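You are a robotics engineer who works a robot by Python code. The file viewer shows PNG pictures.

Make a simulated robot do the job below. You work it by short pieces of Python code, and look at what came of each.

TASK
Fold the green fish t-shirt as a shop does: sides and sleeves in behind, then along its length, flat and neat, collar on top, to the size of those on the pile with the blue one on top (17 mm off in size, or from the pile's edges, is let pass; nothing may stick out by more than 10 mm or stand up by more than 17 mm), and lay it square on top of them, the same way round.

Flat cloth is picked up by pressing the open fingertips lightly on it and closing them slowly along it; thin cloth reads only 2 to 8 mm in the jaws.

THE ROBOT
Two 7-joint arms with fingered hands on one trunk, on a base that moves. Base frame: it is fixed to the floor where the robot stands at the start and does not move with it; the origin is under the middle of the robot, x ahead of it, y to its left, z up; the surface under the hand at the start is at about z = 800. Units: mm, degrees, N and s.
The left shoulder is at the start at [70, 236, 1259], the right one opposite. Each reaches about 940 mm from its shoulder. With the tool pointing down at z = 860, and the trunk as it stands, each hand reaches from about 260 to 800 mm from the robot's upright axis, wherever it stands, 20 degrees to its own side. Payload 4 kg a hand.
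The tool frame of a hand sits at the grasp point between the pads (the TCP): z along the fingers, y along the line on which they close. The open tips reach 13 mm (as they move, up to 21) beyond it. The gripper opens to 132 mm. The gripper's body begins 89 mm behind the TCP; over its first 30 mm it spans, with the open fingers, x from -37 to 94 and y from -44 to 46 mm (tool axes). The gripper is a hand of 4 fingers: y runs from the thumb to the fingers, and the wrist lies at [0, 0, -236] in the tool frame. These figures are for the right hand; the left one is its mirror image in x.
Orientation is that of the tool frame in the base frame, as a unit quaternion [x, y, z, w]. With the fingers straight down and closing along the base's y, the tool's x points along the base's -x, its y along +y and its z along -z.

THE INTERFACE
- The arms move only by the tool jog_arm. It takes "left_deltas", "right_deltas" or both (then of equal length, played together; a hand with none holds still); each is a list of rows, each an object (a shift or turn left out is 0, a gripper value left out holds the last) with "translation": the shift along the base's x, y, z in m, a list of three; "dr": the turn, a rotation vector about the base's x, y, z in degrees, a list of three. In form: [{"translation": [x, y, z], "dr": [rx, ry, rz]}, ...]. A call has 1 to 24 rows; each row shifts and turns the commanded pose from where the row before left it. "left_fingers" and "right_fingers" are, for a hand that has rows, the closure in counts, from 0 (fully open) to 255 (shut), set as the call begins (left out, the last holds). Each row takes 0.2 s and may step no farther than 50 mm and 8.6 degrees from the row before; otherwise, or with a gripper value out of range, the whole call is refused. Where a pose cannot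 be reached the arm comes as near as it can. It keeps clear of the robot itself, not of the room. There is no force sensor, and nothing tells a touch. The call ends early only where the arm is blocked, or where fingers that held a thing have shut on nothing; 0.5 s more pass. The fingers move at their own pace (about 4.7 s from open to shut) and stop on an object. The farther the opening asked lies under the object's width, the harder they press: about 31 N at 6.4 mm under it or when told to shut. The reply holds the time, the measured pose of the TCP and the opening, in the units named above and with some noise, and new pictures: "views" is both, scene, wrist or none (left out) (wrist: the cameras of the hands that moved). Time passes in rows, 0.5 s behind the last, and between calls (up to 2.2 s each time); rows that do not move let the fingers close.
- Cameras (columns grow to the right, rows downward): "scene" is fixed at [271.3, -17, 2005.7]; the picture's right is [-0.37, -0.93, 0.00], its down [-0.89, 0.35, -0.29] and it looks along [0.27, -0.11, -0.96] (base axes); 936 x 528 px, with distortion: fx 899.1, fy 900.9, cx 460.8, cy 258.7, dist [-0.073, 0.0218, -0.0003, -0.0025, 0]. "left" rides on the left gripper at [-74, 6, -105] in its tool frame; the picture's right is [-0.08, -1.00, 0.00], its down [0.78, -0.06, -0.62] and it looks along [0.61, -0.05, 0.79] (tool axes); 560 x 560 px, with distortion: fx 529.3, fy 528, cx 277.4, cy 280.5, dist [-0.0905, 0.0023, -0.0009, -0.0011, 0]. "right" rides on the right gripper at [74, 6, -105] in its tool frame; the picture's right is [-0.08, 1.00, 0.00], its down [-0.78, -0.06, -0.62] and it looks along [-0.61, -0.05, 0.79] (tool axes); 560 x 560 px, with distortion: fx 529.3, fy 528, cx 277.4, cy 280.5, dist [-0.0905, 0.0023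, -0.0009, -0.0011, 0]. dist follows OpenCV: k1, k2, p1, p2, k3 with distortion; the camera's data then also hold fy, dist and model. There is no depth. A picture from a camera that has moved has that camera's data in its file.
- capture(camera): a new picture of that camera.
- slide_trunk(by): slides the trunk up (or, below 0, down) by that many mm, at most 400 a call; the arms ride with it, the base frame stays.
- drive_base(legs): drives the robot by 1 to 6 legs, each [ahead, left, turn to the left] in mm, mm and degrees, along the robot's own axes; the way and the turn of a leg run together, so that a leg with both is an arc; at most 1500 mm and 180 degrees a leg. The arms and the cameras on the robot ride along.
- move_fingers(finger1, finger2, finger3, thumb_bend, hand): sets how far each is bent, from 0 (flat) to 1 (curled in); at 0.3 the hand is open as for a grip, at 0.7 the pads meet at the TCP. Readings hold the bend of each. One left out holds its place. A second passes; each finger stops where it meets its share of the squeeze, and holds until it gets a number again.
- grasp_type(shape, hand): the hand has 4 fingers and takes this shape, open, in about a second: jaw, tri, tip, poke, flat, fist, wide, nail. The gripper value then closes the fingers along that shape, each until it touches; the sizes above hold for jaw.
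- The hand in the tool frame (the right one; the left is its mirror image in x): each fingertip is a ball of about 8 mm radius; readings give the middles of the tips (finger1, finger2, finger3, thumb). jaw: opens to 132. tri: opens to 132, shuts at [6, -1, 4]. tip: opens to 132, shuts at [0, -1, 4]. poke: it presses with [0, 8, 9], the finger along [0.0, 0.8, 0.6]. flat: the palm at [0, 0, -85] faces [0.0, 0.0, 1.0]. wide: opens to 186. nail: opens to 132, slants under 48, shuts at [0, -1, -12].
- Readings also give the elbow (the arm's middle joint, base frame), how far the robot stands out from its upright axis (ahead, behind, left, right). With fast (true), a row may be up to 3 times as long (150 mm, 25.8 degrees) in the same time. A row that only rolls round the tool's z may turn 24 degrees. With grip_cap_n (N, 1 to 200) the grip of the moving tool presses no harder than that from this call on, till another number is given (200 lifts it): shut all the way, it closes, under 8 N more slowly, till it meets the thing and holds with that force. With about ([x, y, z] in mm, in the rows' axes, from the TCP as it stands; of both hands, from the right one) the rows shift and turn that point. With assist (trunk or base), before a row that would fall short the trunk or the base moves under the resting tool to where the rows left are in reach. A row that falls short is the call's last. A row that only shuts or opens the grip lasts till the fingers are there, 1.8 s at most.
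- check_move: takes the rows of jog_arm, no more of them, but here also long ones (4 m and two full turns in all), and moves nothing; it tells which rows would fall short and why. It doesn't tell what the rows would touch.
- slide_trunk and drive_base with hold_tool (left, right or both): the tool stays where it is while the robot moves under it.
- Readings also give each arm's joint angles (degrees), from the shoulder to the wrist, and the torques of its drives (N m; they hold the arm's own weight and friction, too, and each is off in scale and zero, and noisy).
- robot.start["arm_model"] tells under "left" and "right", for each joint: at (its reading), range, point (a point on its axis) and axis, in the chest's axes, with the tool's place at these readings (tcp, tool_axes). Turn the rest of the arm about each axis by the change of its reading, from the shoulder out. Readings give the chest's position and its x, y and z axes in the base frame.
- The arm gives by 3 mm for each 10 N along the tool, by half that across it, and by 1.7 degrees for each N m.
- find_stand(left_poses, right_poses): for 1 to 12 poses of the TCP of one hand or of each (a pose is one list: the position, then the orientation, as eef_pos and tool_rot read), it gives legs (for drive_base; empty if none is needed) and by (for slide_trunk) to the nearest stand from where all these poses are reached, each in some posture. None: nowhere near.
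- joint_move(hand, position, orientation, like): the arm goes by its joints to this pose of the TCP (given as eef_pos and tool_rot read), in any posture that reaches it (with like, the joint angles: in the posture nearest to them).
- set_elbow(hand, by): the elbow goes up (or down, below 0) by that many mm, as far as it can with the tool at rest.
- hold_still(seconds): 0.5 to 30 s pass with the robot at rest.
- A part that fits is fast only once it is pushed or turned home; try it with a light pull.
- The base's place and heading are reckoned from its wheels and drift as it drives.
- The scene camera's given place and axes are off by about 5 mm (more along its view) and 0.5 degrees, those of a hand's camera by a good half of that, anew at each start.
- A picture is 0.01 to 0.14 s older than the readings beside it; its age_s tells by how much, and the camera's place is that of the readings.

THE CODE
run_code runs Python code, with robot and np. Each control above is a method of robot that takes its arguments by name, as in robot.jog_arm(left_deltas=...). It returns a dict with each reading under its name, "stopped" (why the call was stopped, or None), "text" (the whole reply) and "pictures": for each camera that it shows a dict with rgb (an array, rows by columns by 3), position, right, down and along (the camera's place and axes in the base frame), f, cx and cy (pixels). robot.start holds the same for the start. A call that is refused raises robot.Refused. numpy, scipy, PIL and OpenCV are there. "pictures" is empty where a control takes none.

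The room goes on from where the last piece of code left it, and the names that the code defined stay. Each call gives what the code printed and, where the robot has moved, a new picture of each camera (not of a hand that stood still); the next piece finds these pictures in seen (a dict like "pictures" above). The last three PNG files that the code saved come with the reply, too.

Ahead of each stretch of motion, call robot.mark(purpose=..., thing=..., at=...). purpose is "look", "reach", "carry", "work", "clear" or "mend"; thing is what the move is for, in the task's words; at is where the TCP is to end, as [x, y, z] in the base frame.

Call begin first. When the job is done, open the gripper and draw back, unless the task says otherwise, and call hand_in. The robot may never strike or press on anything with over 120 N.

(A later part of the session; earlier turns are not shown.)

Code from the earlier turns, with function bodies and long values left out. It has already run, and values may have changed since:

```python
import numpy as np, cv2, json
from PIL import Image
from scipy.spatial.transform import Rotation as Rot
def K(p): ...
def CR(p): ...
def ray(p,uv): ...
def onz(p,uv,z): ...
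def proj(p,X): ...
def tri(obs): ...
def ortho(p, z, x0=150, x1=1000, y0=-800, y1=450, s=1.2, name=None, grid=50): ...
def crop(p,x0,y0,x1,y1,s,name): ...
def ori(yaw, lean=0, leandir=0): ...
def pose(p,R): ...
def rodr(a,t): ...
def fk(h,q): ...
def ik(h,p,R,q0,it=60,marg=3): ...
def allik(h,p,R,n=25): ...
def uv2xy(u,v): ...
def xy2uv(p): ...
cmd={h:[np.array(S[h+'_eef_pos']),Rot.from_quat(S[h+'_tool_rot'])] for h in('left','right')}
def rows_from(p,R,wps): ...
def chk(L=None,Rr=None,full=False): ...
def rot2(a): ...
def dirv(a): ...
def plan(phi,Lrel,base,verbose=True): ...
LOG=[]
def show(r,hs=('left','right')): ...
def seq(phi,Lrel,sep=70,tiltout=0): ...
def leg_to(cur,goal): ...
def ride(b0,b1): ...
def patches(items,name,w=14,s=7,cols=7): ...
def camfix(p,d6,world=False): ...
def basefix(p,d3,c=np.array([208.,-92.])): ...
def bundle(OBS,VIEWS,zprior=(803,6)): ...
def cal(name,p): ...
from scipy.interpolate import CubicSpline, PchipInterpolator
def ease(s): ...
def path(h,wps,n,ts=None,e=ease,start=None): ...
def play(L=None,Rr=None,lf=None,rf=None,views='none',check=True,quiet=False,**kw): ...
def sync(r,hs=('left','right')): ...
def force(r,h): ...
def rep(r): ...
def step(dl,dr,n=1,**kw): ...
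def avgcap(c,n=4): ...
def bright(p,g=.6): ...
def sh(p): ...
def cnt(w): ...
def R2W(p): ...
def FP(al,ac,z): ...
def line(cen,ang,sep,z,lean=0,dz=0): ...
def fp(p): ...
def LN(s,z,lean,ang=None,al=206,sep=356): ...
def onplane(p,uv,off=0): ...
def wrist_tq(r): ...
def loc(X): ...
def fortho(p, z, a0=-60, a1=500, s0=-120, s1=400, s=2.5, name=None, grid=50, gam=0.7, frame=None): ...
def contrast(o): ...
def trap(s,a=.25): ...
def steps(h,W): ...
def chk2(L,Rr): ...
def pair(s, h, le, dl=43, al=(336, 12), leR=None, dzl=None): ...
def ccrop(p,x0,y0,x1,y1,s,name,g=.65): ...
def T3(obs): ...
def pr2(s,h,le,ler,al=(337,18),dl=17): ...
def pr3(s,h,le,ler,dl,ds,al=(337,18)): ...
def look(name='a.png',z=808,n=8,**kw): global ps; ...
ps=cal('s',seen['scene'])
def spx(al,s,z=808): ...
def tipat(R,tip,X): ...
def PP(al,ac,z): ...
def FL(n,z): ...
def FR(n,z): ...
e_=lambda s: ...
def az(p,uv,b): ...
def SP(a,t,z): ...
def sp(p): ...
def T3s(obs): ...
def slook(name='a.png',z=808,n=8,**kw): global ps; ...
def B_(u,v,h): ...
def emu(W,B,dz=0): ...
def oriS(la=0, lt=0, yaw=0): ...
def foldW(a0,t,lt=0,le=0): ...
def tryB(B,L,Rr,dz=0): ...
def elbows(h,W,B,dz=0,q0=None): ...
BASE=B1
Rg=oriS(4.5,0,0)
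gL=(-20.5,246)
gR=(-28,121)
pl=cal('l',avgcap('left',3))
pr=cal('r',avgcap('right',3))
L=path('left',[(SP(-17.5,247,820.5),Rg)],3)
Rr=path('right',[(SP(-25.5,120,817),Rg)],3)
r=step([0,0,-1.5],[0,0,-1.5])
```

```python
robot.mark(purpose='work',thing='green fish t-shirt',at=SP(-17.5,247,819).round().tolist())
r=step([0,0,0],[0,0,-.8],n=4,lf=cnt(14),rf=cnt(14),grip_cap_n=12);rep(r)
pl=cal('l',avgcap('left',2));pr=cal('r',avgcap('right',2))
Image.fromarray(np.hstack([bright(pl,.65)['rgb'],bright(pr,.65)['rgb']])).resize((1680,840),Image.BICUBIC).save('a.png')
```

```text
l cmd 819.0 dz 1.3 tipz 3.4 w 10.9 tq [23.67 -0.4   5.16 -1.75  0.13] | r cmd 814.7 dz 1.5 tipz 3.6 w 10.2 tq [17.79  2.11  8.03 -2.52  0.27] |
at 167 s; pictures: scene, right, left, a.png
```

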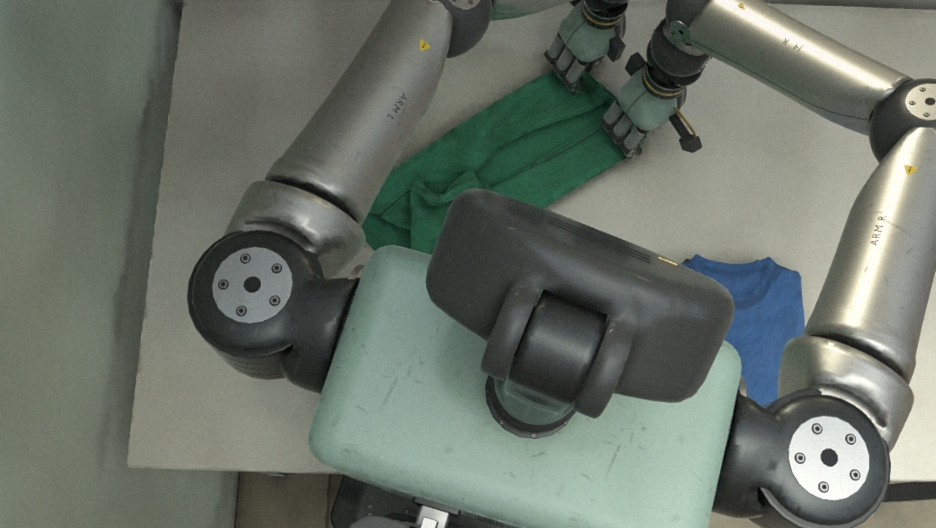

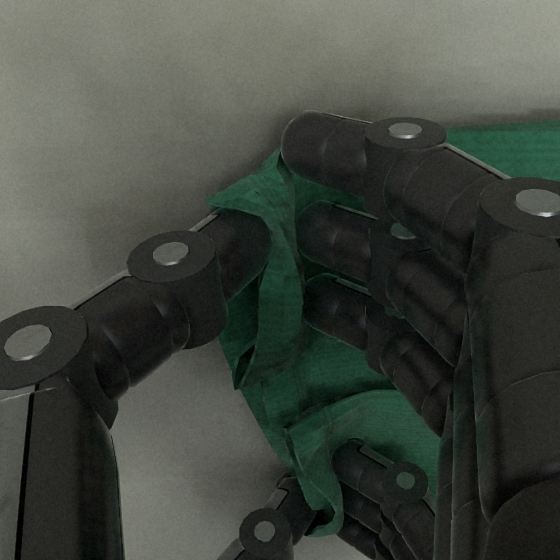

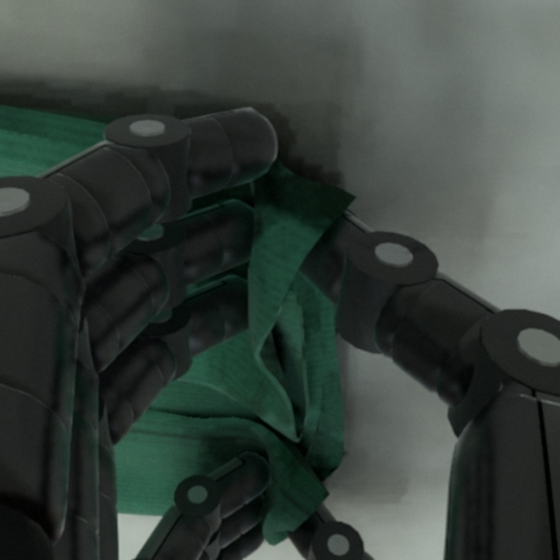

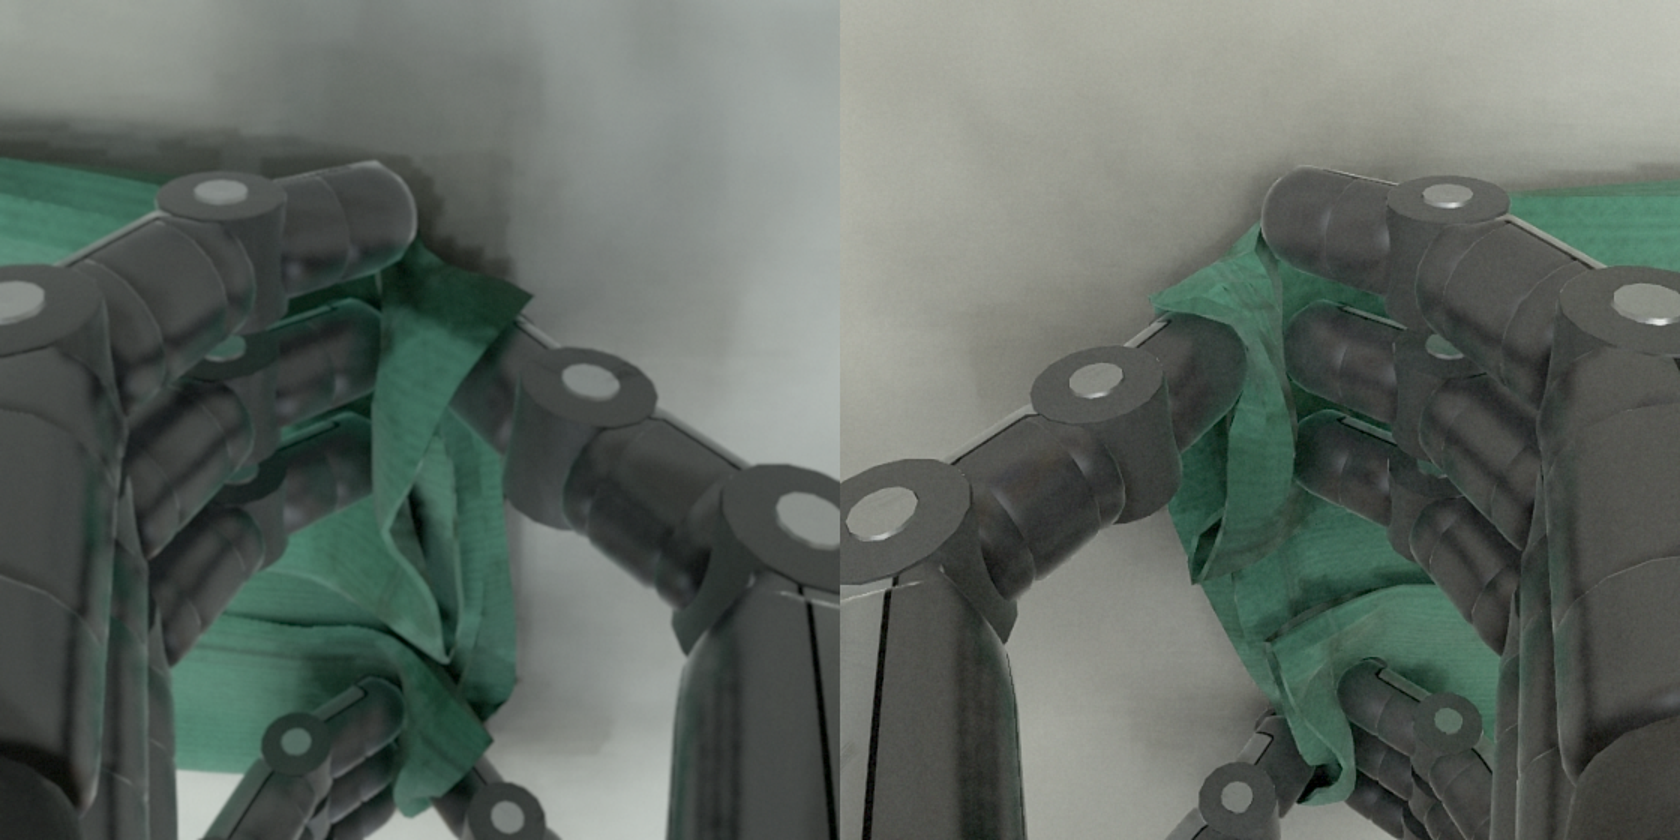

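```python
r=step([0,0,0],[0,0,0],n=2,lf=255,rf=255,grip_cap_n=12);rep(r)
pl=cal('l',avgcap('left',2));pr=cal('r',avgcap('right',2))
Image.fromarray(np.hstack([bright(pl,.65)['rgb'],bright(pr,.65)['rgb']])).resize((1680,840),Image.BICUBIC).save('a.png')
slook('b.png',z=807)
```

```text
l cmd 819.0 dz 1.3 tipz 3.3 w 5.8 tq [24.2  -0.2   5.   -1.49  0.04] | r cmd 814.7 dz 1.2 tipz 3.1 w 7.0 tq [18.24  1.45  8.33 -2.76  0.18] |
at 168 s; pictures: scene, left, a.png, b.png
```

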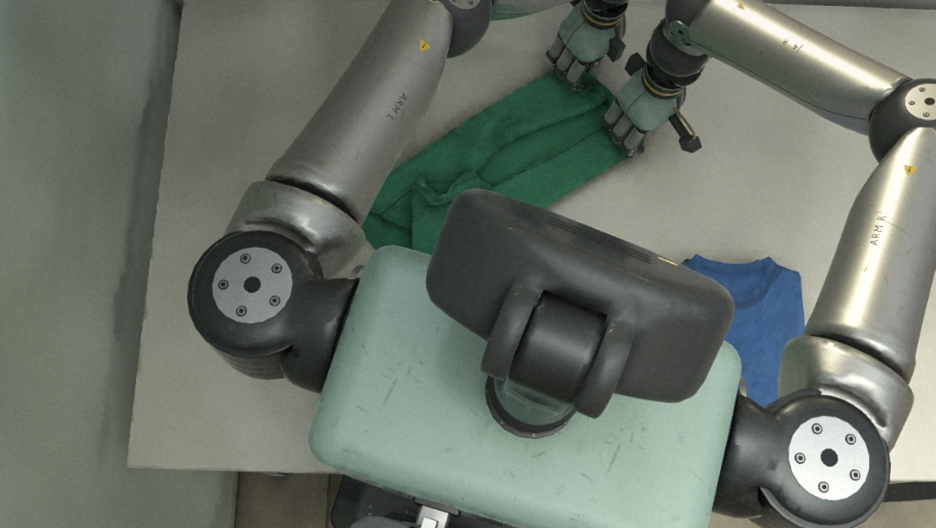

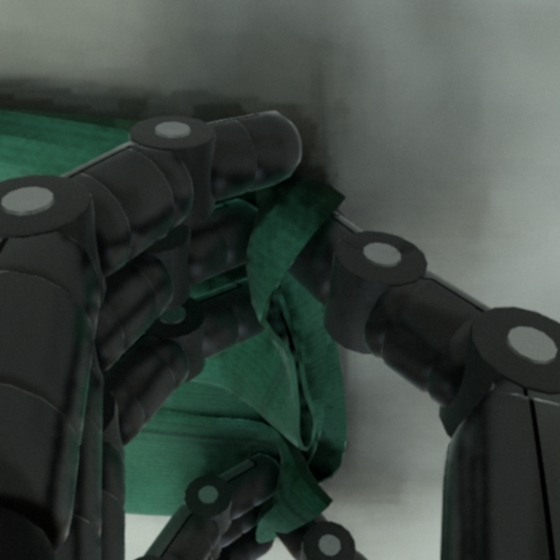

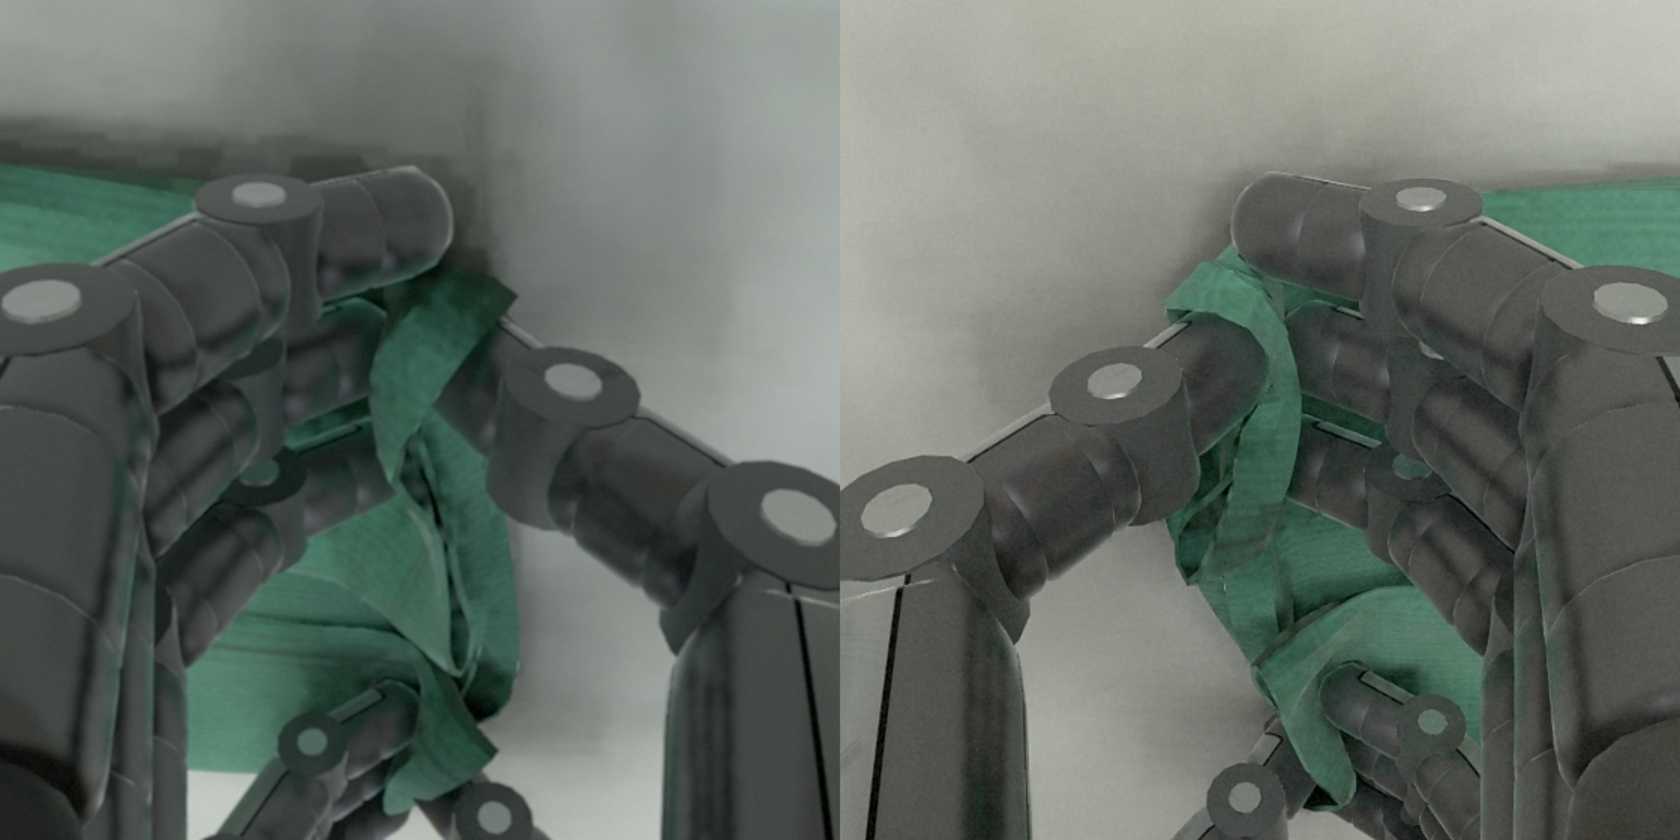

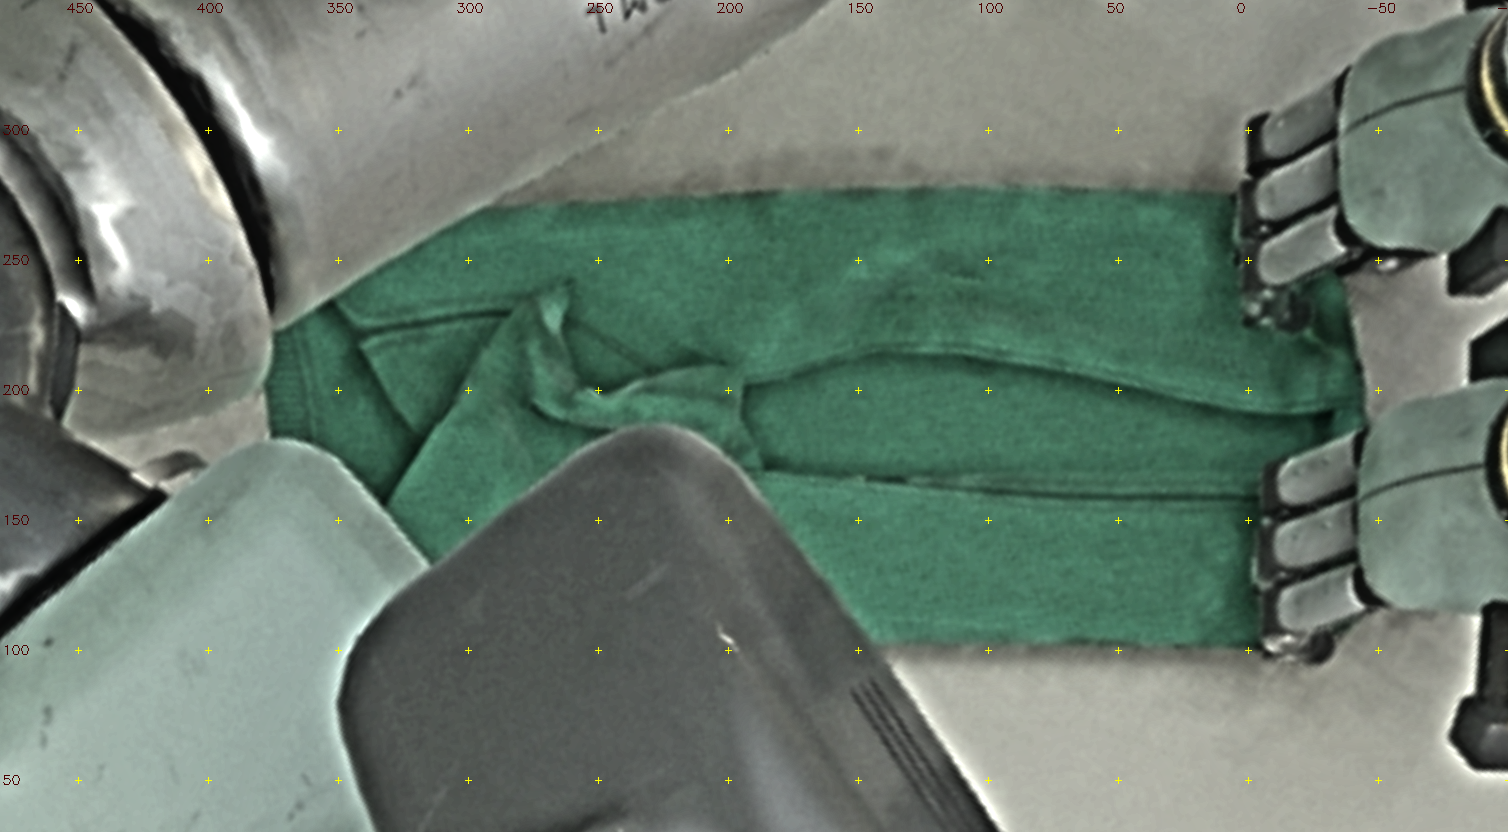

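```python
def hemfold(h,le,n=22,aend=None,tend=None,zend=20,send=1.):
    p0=cmd[h][0];a0,t0=sp(p0);z0=p0[2]+1.5;W=[]
    half=(aend-a0)/2
    xs=np.array([0,.012,.1,.42,.5,.58,1]);zs=np.array([0,8,36,143,156,147,zend])
    f=PchipInterpolator(xs,zs)
    for s in trap(np.arange(1,n+1)/n,.2)*send:
        W.append((SP(a0+(aend-a0)*s,t0+(tend-t0)*s,z0+float(f(s))),oriS(4.5+(le-4.5)*ease(s))))
    return W
for le in(-10,-18,-25,-32):
    L=hemfold('left',le,aend=328,tend=250,zend=22);Rr=hemfold('right',le,aend=334,tend=121,zend=22)
    print(le,steps('left',L),chk2(L,Rr)[:400]);print(elbows('left',L,BASE)[-1])
```

```text
-10 (29, np.float64(1.2)) right hand would fall short: row 19, 20, 21 (row 19: joint 2, 5 at its end; short by 22.0 mm and 0.0 degrees; the last pose is in reach with the trunk moved by -550.0 mm)
([653.0, 525.0], 1223, 0, [80.0, 69.0, -104.0, 136.0, -66.0, -23.0, -69.0])
-18 (29, np.float64(1.9)) right hand would fall short: row 17, 18, 19, 20, 21 (row 17: the arm would meet the robot's body; short by 27.0 mm and 1.0 degrees; no clear posture reaches the last pose from here; it does with the base -71.0 mm ahead and 71.0 to the left; it does with the tool turned by [13.0, -8.0, 3.0] degrees about the base axes)
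([605.0, 558.0], 1215, 0, [67.0, 78.0, -95.0, 138.0, -56.0, -27.0, -81.0])
-25 (29, np.float64(2.5)) right hand would fall short: row 15, 16, 17, 18, 19, 20, 21 (row 15: the arm would meet the robot's body; short by 12.0 mm and 1.0 degrees; no clear posture reaches the last pose from here; it does with the base 71.0 mm ahead and 71.0 to the left and the trunk moved by 150.0; it does with the tool turned by [25.0, -14.0, 9.0] degrees about the base axes)
([567.0, 579.0], 1223, 0, [58.0, 85.0, -92.0, 139.0, -41.0, -28.0, -94.0])
-32 (29, np.float64(3.1)) right hand would fall short: row 14, 15, 16, 17, 18, 19, 20, 21 (row 14: the arm would meet the robot's body; short by 10.0 mm and 1.0 degrees; no clear posture reaches the last pose from here; it does with the base 71.0 mm ahead and 71.0 to the left and the trunk moved by 150.0; it does with the tool turned by [25.0, -13.0, 11.0] degrees about the base axes)
([488.0, 594.0], 1173, 0, [-38.0, 76.0, 4.0, 139.0, -39.0, -27.0, -110.0])
at 168 s; pictures: scene
```

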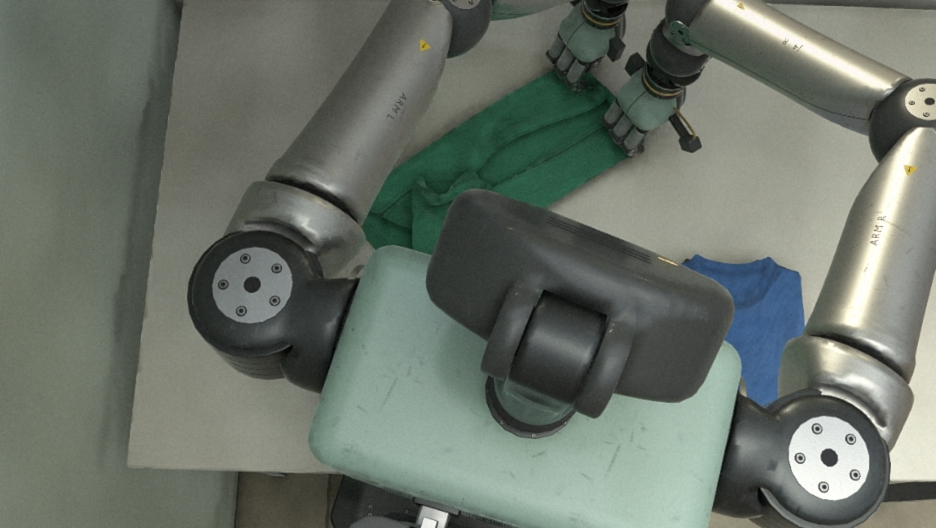

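```python
for le in(4.5,2,0,-4):
    L=hemfold('left',le,aend=328,tend=250,zend=22,n=20);Rr=hemfold('right',le,aend=334,tend=121,zend=22,n=20)
    L+=[(L[-1][0]+SP(15,0,12)-SP(0,0,0),L[-1][1]),(L[-1][0]+SP(15,0,55)-SP(0,0,0),L[-1][1])]
    Rr+=[(Rr[-1][0]+SP(15,0,12)-SP(0,0,0),Rr[-1][1]),(Rr[-1][0]+SP(15,0,55)-SP(0,0,0),Rr[-1][1])]
    print(le,steps('left',L),chk2(L,Rr)[:400]);print(elbows('left',L,BASE)[-3],elbows('right',Rr,BASE)[-3])
```

```text
4.5 (43, np.float64(0.0)) every row is in reach
([723.0, 447.0], 1264, 0, [95.0, 51.0, -119.0, 128.0, -72.0, -10.0, -56.0]) ([653.0, -147.0], 1240, 0, [88.0, -18.0, -109.0, 100.0, -68.0, -3.0, 68.0])
2 (43, np.float64(0.2)) every row is in reach
([713.0, 461.0], 1257, 0, [93.0, 54.0, -117.0, 130.0, -71.0, -13.0, -58.0]) ([651.0, -133.0], 1243, 0, [89.0, -20.0, -109.0, 99.0, -70.0, -3.0, 69.0])
0 (43, np.float64(0.4)) every row is in reach
([705.0, 472.0], 1252, 0, [92.0, 57.0, -116.0, 131.0, -71.0, -15.0, -59.0]) ([648.0, -132.0], 1215, 0, [83.0, -20.0, -105.0, 97.0, -78.0, -8.0, 68.0])
-4 (43, np.float64(0.8)) right hand would fall short: row 20, 21 (row 20: the arm would meet the robot's body; short by 3.0 mm and 0.0 degrees; the last pose is in reach with the trunk moved by -500.0 mm)
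([686.0, 494.0], 1240, 0, [88.0, 61.0, -112.0, 133.0, -70.0, -18.0, -62.0]) ([647.0, -131.0], 1208, 8, [82.0, -20.0, -105.0, 98.0, -81.0, -10.0, 69.0])
at 168 s; pictures: scene
```

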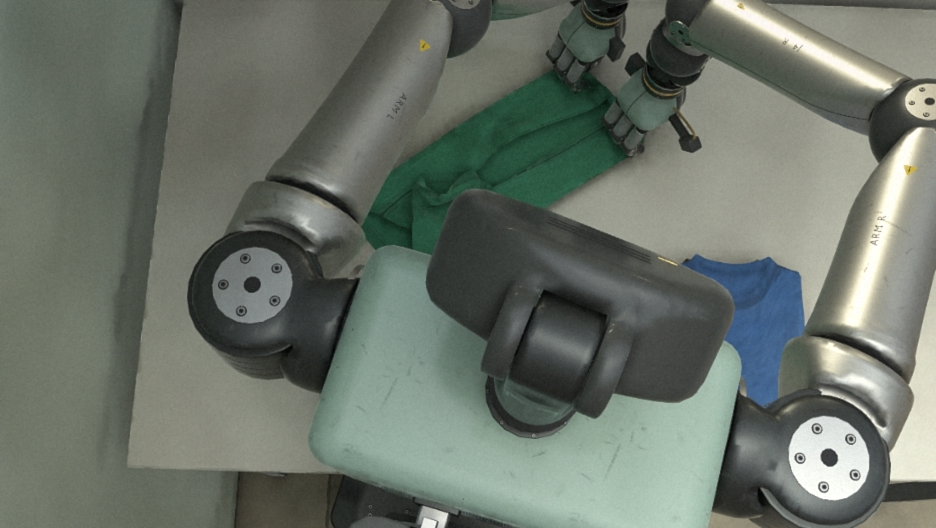

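```python
robot.mark(purpose='work',thing='green fish t-shirt',at=SP(328,250,842).round().tolist())
G0={h:[cmd[h][0].copy(),cmd[h][1]] for h in cmd}
L=hemfold('left',3,aend=328,tend=250,zend=22,n=22,send=.84);Rr=hemfold('right',3,aend=334,tend=121,zend=22,n=22,send=.84)
print(sp(L[-1][0]),L[-1][0][2],steps('left',L))
r=play(L,Rr)
pl=cal('l',avgcap('left',2));pr=cal('r',avgcap('right',2))
Image.fromarray(np.hstack([bright(pl,.65)['rgb'],bright(pr,.65)['rgb']])).resize((1680,840),Image.BICUBIC).save('a.png')
slook('b.png',z=807)
```

```text
[272.7 249.5] 905.2943307413011 (24, np.float64(0.1))
t 174.0 stopped None base [294.6, -70.6, -37.2] chest [298.9, -71.5, 1253.6]
  left [745.9, -133.9, 905.4] dcmd [-0.3  0.4  0.1] [ 0.2 -0.1 -0.2] w 4.3 q [111.6, 43.3, -124.3, 128.2, -68.2, 2.7, -50.3] elbow uv [733. 403.] 1337.0
  right [619.7, -158.1, 901.7] dcmd [ 0.  -0.1  0.7] [ 0.3  0.4 -0.2] w 1.8 q [101.2, -10.7, -105.8, 107.4, -66.7, 6.6, 68.3] elbow uv [ 650. -192.] 1311.0
at 174 s; pictures: scene, right, left, a.png, b.png
```

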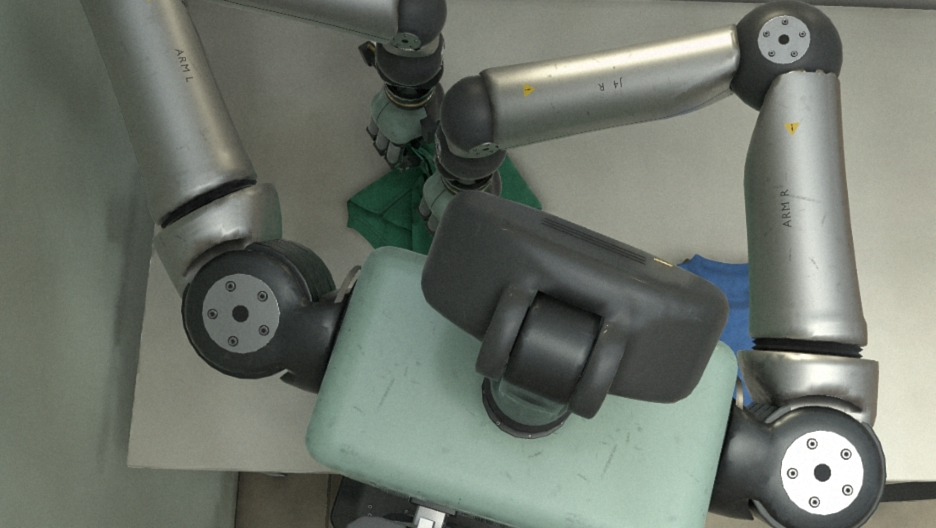

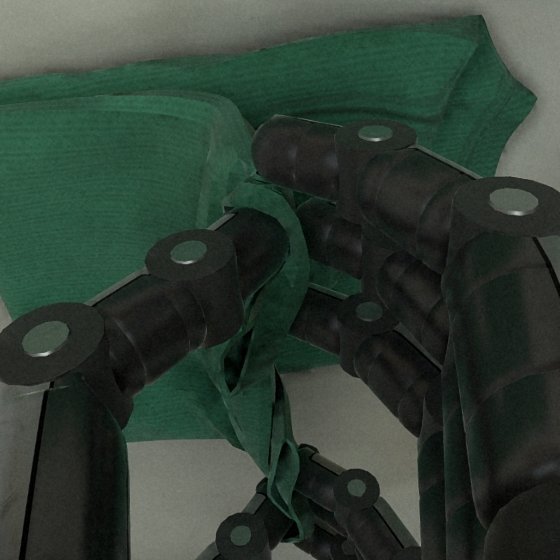

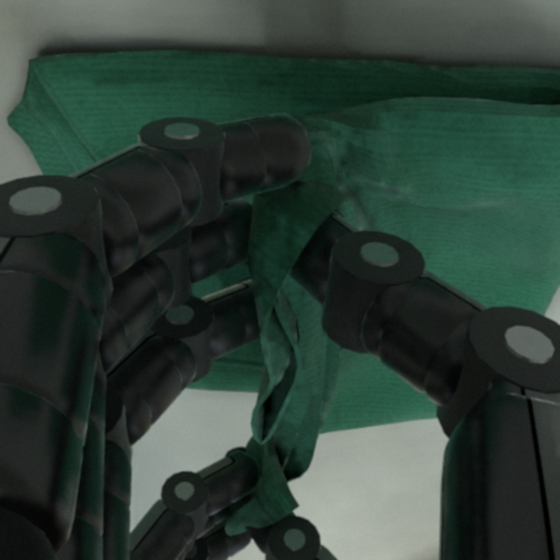

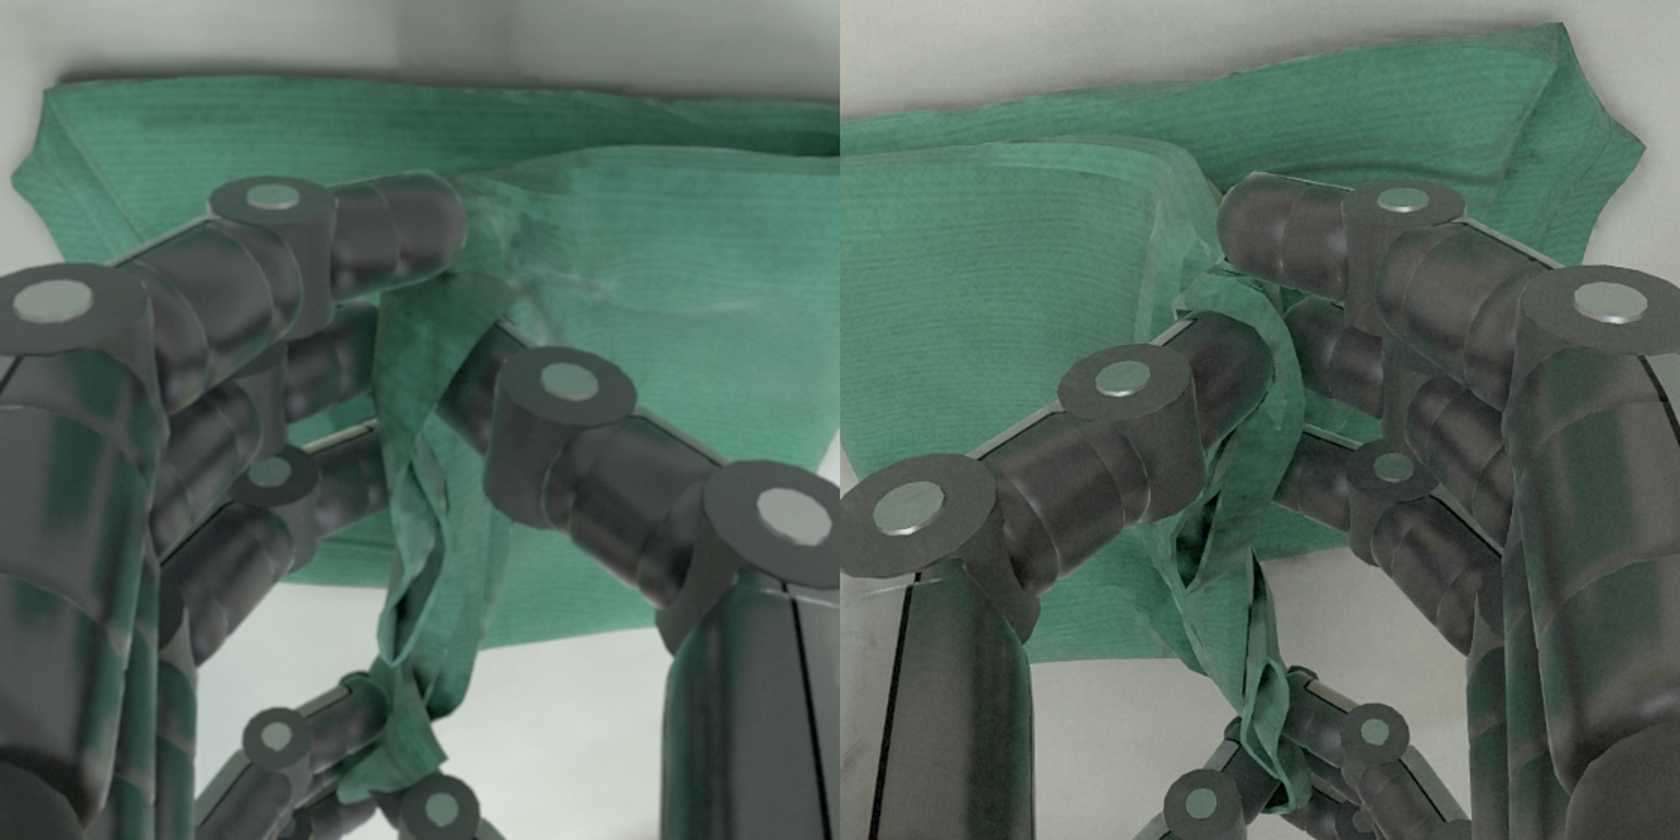

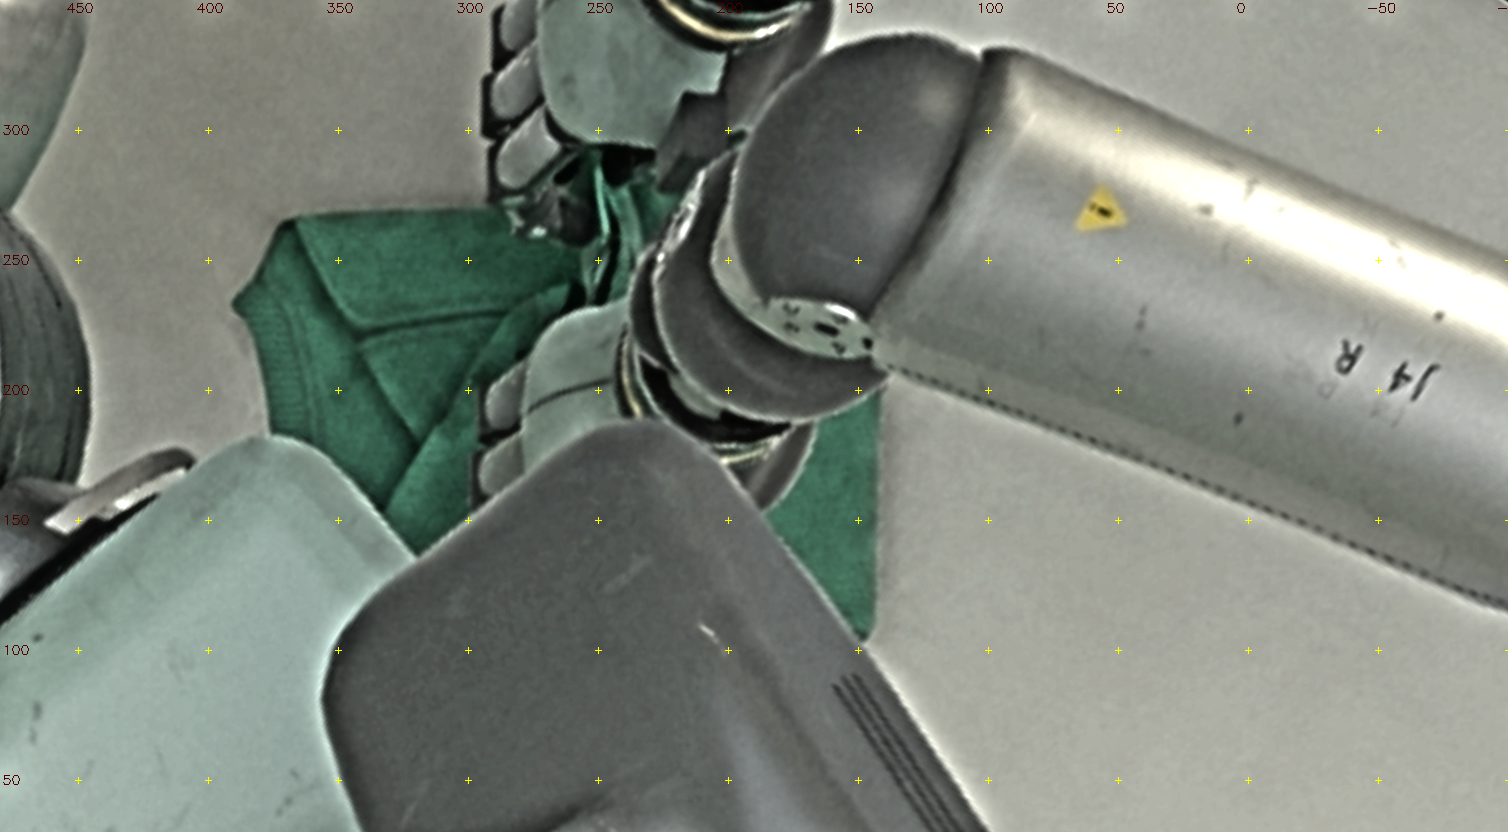

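```python
for n_,p,uv in(('near sh',pr,(481,15)),('near col',pr,(537,98)),('far sh',pl,(31,59)),('far col',pl,(8,121)),('near edge',pr,(250,55)),('near edge',pr,(20,75)),('far edge',pl,(170,50)),('far edge',pl,(400,60)),('far edge',pl,(550,68))):
    print(n_,[sp(onz(p,uv,z)).tolist() for z in(806,812)])
print('far sh',T3s([(pl,(31,59)),(ps,proj(ps,SP(367,266,807))[0])]),'far col',T3s([(pl,(8,121)),(ps,proj(ps,SP(391,233,807))[0])]))
print('top layer near edge',[sp(onz(pr,(20,105),z)).tolist() for z in(825,835,845)],'far',[sp(onz(pl,(550,104),z)).tolist() for z in(825,835,845)])
```

```text
near sh [[357.9, 93.4], [355.4, 92.1]]
near col [[386.0, 127.2], [382.7, 124.9]]
far sh [[375.9, 260.2], [372.8, 261.9]]
far col [[390.9, 234.0], [387.4, 236.5]]
near edge [[271.2, 100.6], [271.3, 99.1]]
near edge [[184.5, 97.6], [187.1, 96.2]]
far edge [[321.0, 266.8], [319.5, 268.4]]
far edge [[235.9, 270.7], [237.0, 272.1]]
far edge [[179.9, 274.3], [182.6, 275.7]]
far sh ([369.0, 262.8], np.float64(817.6), [1.2, 1.2]) far col ([391.0, 233.7], np.float64(805.6), [0.2, 0.2])
top layer near edge [[189.2, 103.2], [193.7, 100.3], [198.3, 97.4]] far [[184.3, 266.6], [189.1, 269.5], [194.0, 272.4]]
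at 174 s; pictures: none, as the robot has not moved
```

```python
Re=oriS(3,0,0)
L=path('left',[(SP(312,245.5,867),Re),(SP(337,243,841),Re)],8,ts=[0,.6,1]);Rr=path('right',[(SP(306,118,863),Re),(SP(329,116,837),Re)],8,ts=[0,.6,1])
r=play(L,Rr)
def wl(n='a.png',g=.65):
    global pl,pr
    pl=cal('l',avgcap('left',3));pr=cal('r',avgcap('right',3))
    Image.fromarray(np.hstack([bright(pl,g)['rgb'],bright(pr,g)['rgb']])).resize((1680,840),Image.BICUBIC).save(n)
wl();slook('b.png',z=807)
```

```text
t 176.1 stopped None base [294.6, -70.6, -37.2] chest [299.2, -70.8, 1254.4]
  left [726.4, -73.4, 841.2] dcmd [ 0.3 -0.5  0.2] [-0.1  0.  -0.4] w 4.3 q [98.8, 53.1, -123.7, 132.6, -68.8, -12.2, -55.1] elbow uv [715. 452.] 1272.0
  right [603.8, -108.4, 836.9] dcmd [ 0.  -0.6 -0.1] [ 0.1  0.2 -0.2] w 1.8 q [93.1, -19.5, -111.2, 102.1, -64.7, -0.8, 71.2] elbow uv [ 650. -141.] 1260.1
at 179 s; pictures: scene, right, left, a.png, b.png
```

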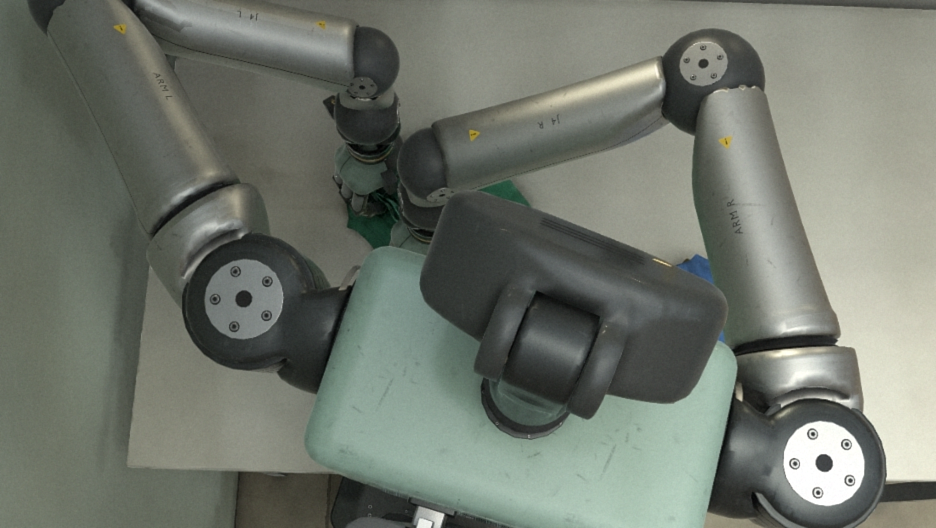

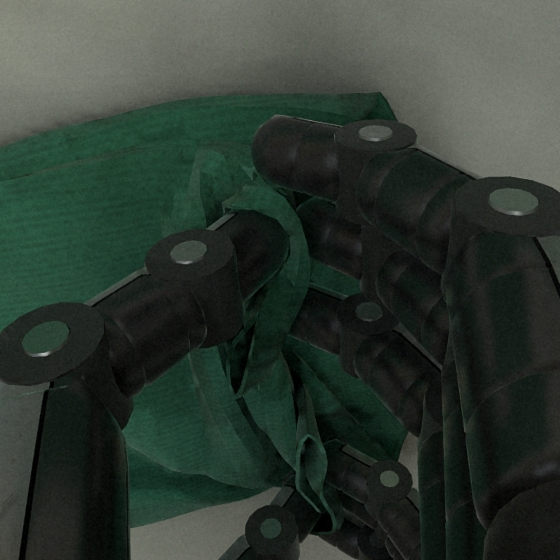

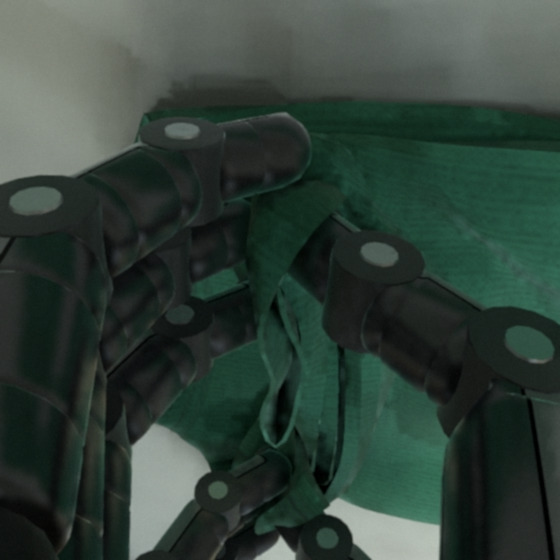

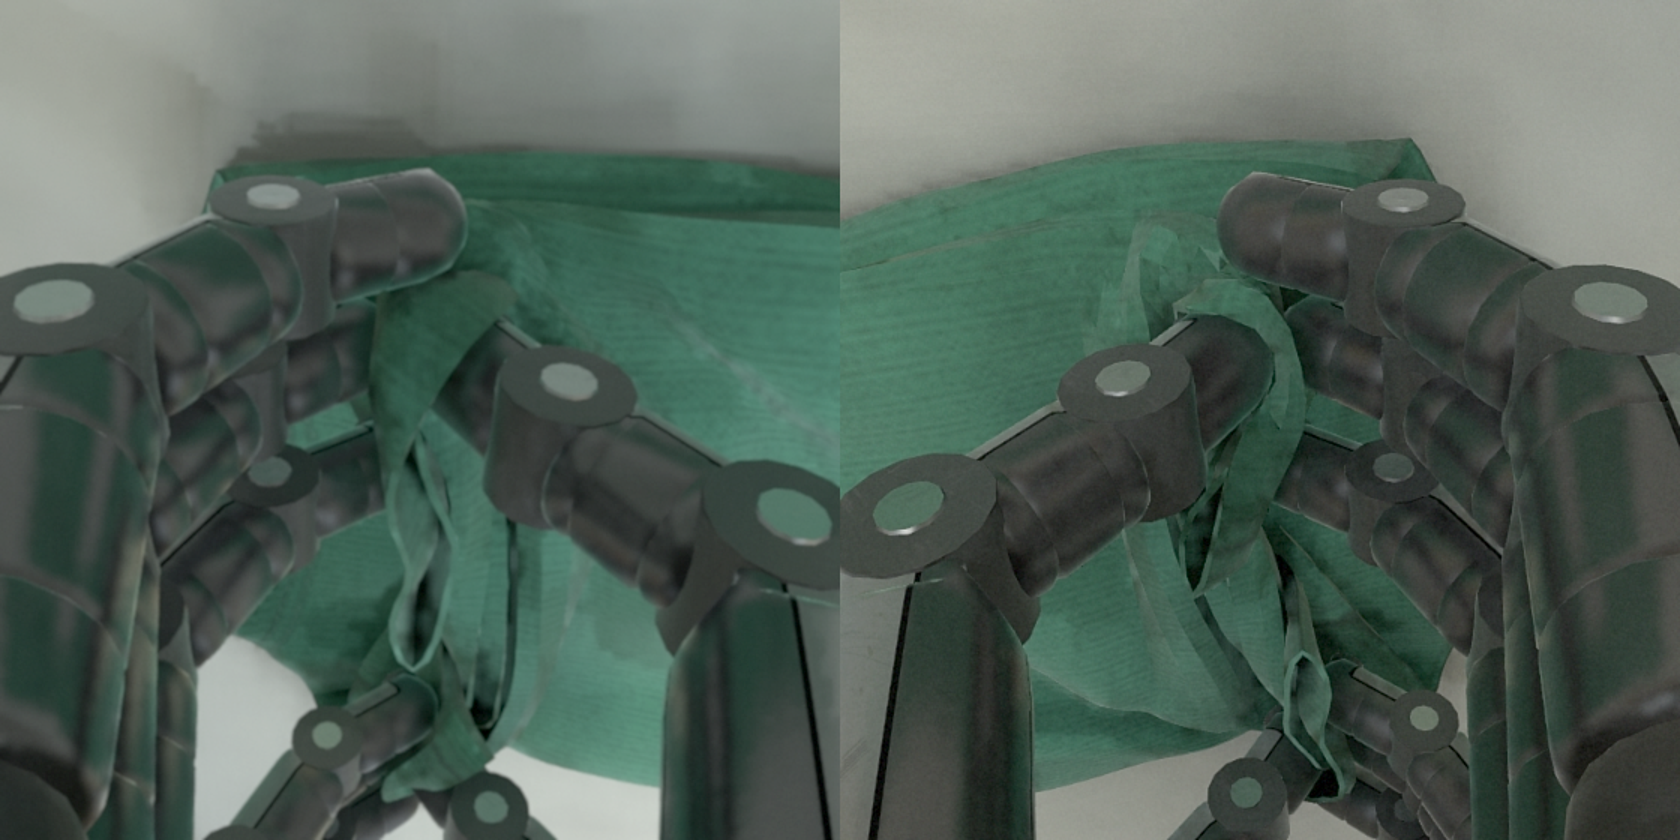

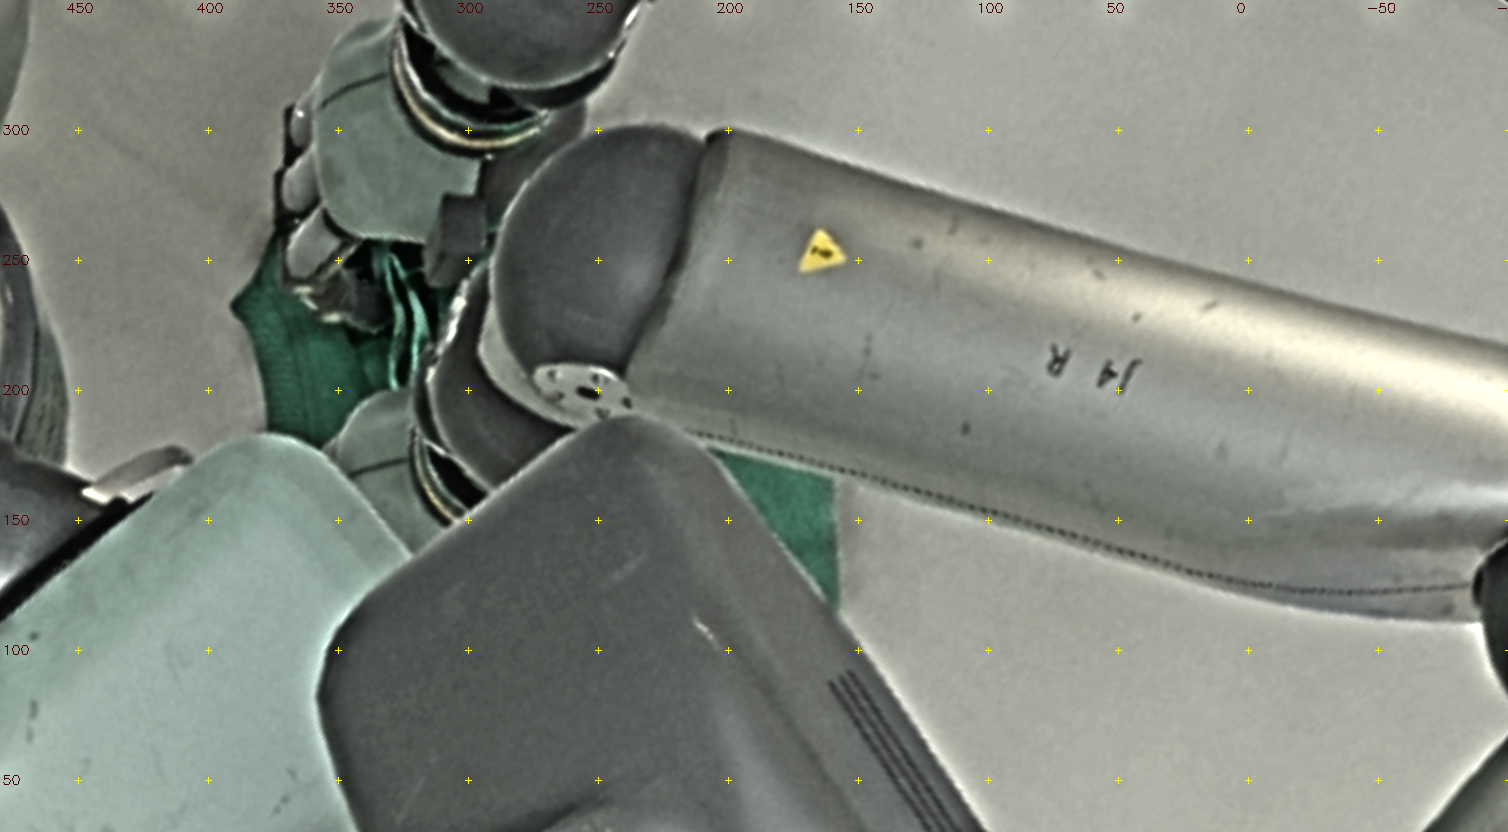

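```python
for n_,p,uv,z in(('near sh',pr,(379,92),812),('near edge',pr,(250,96),810),('near edge',pr,(120,113),810),('near edge',pr,(2,147),810),('near top',pr,(200,145),822),('near top',pr,(100,159),822),('near top',pr,(2,180),822),
   ('far sh',pl,(146,113),815),('far edge',pl,(330,100),811),('far edge',pl,(450,104),811),('far edge',pl,(558,113),811),('far top',pl,(330,134),824),('far top',pl,(450,142),824),('far top',pl,(558,150),824)):
    print(n_,sp(onz(p,uv,z)).tolist())
```

```text
near sh [356.1, 90.7]
near edge [322.9, 89.2]
near edge [288.7, 89.9]
near edge [254.5, 95.2]
near top [309.6, 96.1]
near top [284.1, 96.9]
near top [257.4, 99.4]
far sh [373.8, 263.6]
far edge [327.6, 269.5]
far edge [297.2, 271.6]
far edge [268.8, 272.6]
far top [327.5, 265.7]
far top [298.8, 266.6]
far top [272.1, 267.7]
at 179 s; pictures: none, as the robot has not moved
```

```python
def rel(h,aend,zend):
    a0,t0=sp(cmd[h][0]);z0=cmd[h][0][2]
    da=[3,7,11,15,20,26,32,36,36];dz=[.5,2,4,7,11,17,26,38,53];la=[3,3.5,4.5,5.5,7,8.5,10,11,11]
    W=[(SP(a0+x,t0,z0+z),oriS(l)) for x,z,l in zip(da,dz,la)]
    W+=path(h,[(SP(a0+18,t0+(3 if h=='left' else -1),z0+82),oriS(8)),(SP(aend,t0+(10 if h=='left' else -3),zend),oriS(6))],7,ts=[0,.35,1],e=lambda s:1-(1-s)**1.6,start=W[-1])
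    return W
L=rel('left',255,945);Rr=rel('right',250,942)
print(steps('left',L),steps('right',Rr),chk2(L,Rr))
robot.mark(purpose='clear',thing='green fish t-shirt',at=L[-1][0].round().tolist())
r=play(L,Rr,cnt(56),cnt(56))
wl();slook('b.png',z=815)
```

```text
(24, np.float64(2.1)) (23, np.float64(2.1)) every row is in reach
t 182.5 stopped None base [294.6, -70.6, -37.2] chest [299.1, -71.3, 1254.4]
  left [752.8, -150.3, 945.8] dcmd [-0.6  0.6  0.8] [ 0.2  0.1 -0.2] w 56.0 q [116.0, 39.5, -122.0, 124.8, -71.6, 11.9, -50.0] elbow uv [733. 384.] 1365.2
  right [618.0, -185.7, 942.2] dcmd [ 0.3 -0.1  0.2] [ 0.4  0.4 -0.2] w 55.2 q [101.9, -2.5, -100.2, 111.0, -70.1, 10.3, 64.7] elbow uv [ 646. -240.] 1319.9
at 182 s; pictures: scene, right, left, a.png, b.png
```

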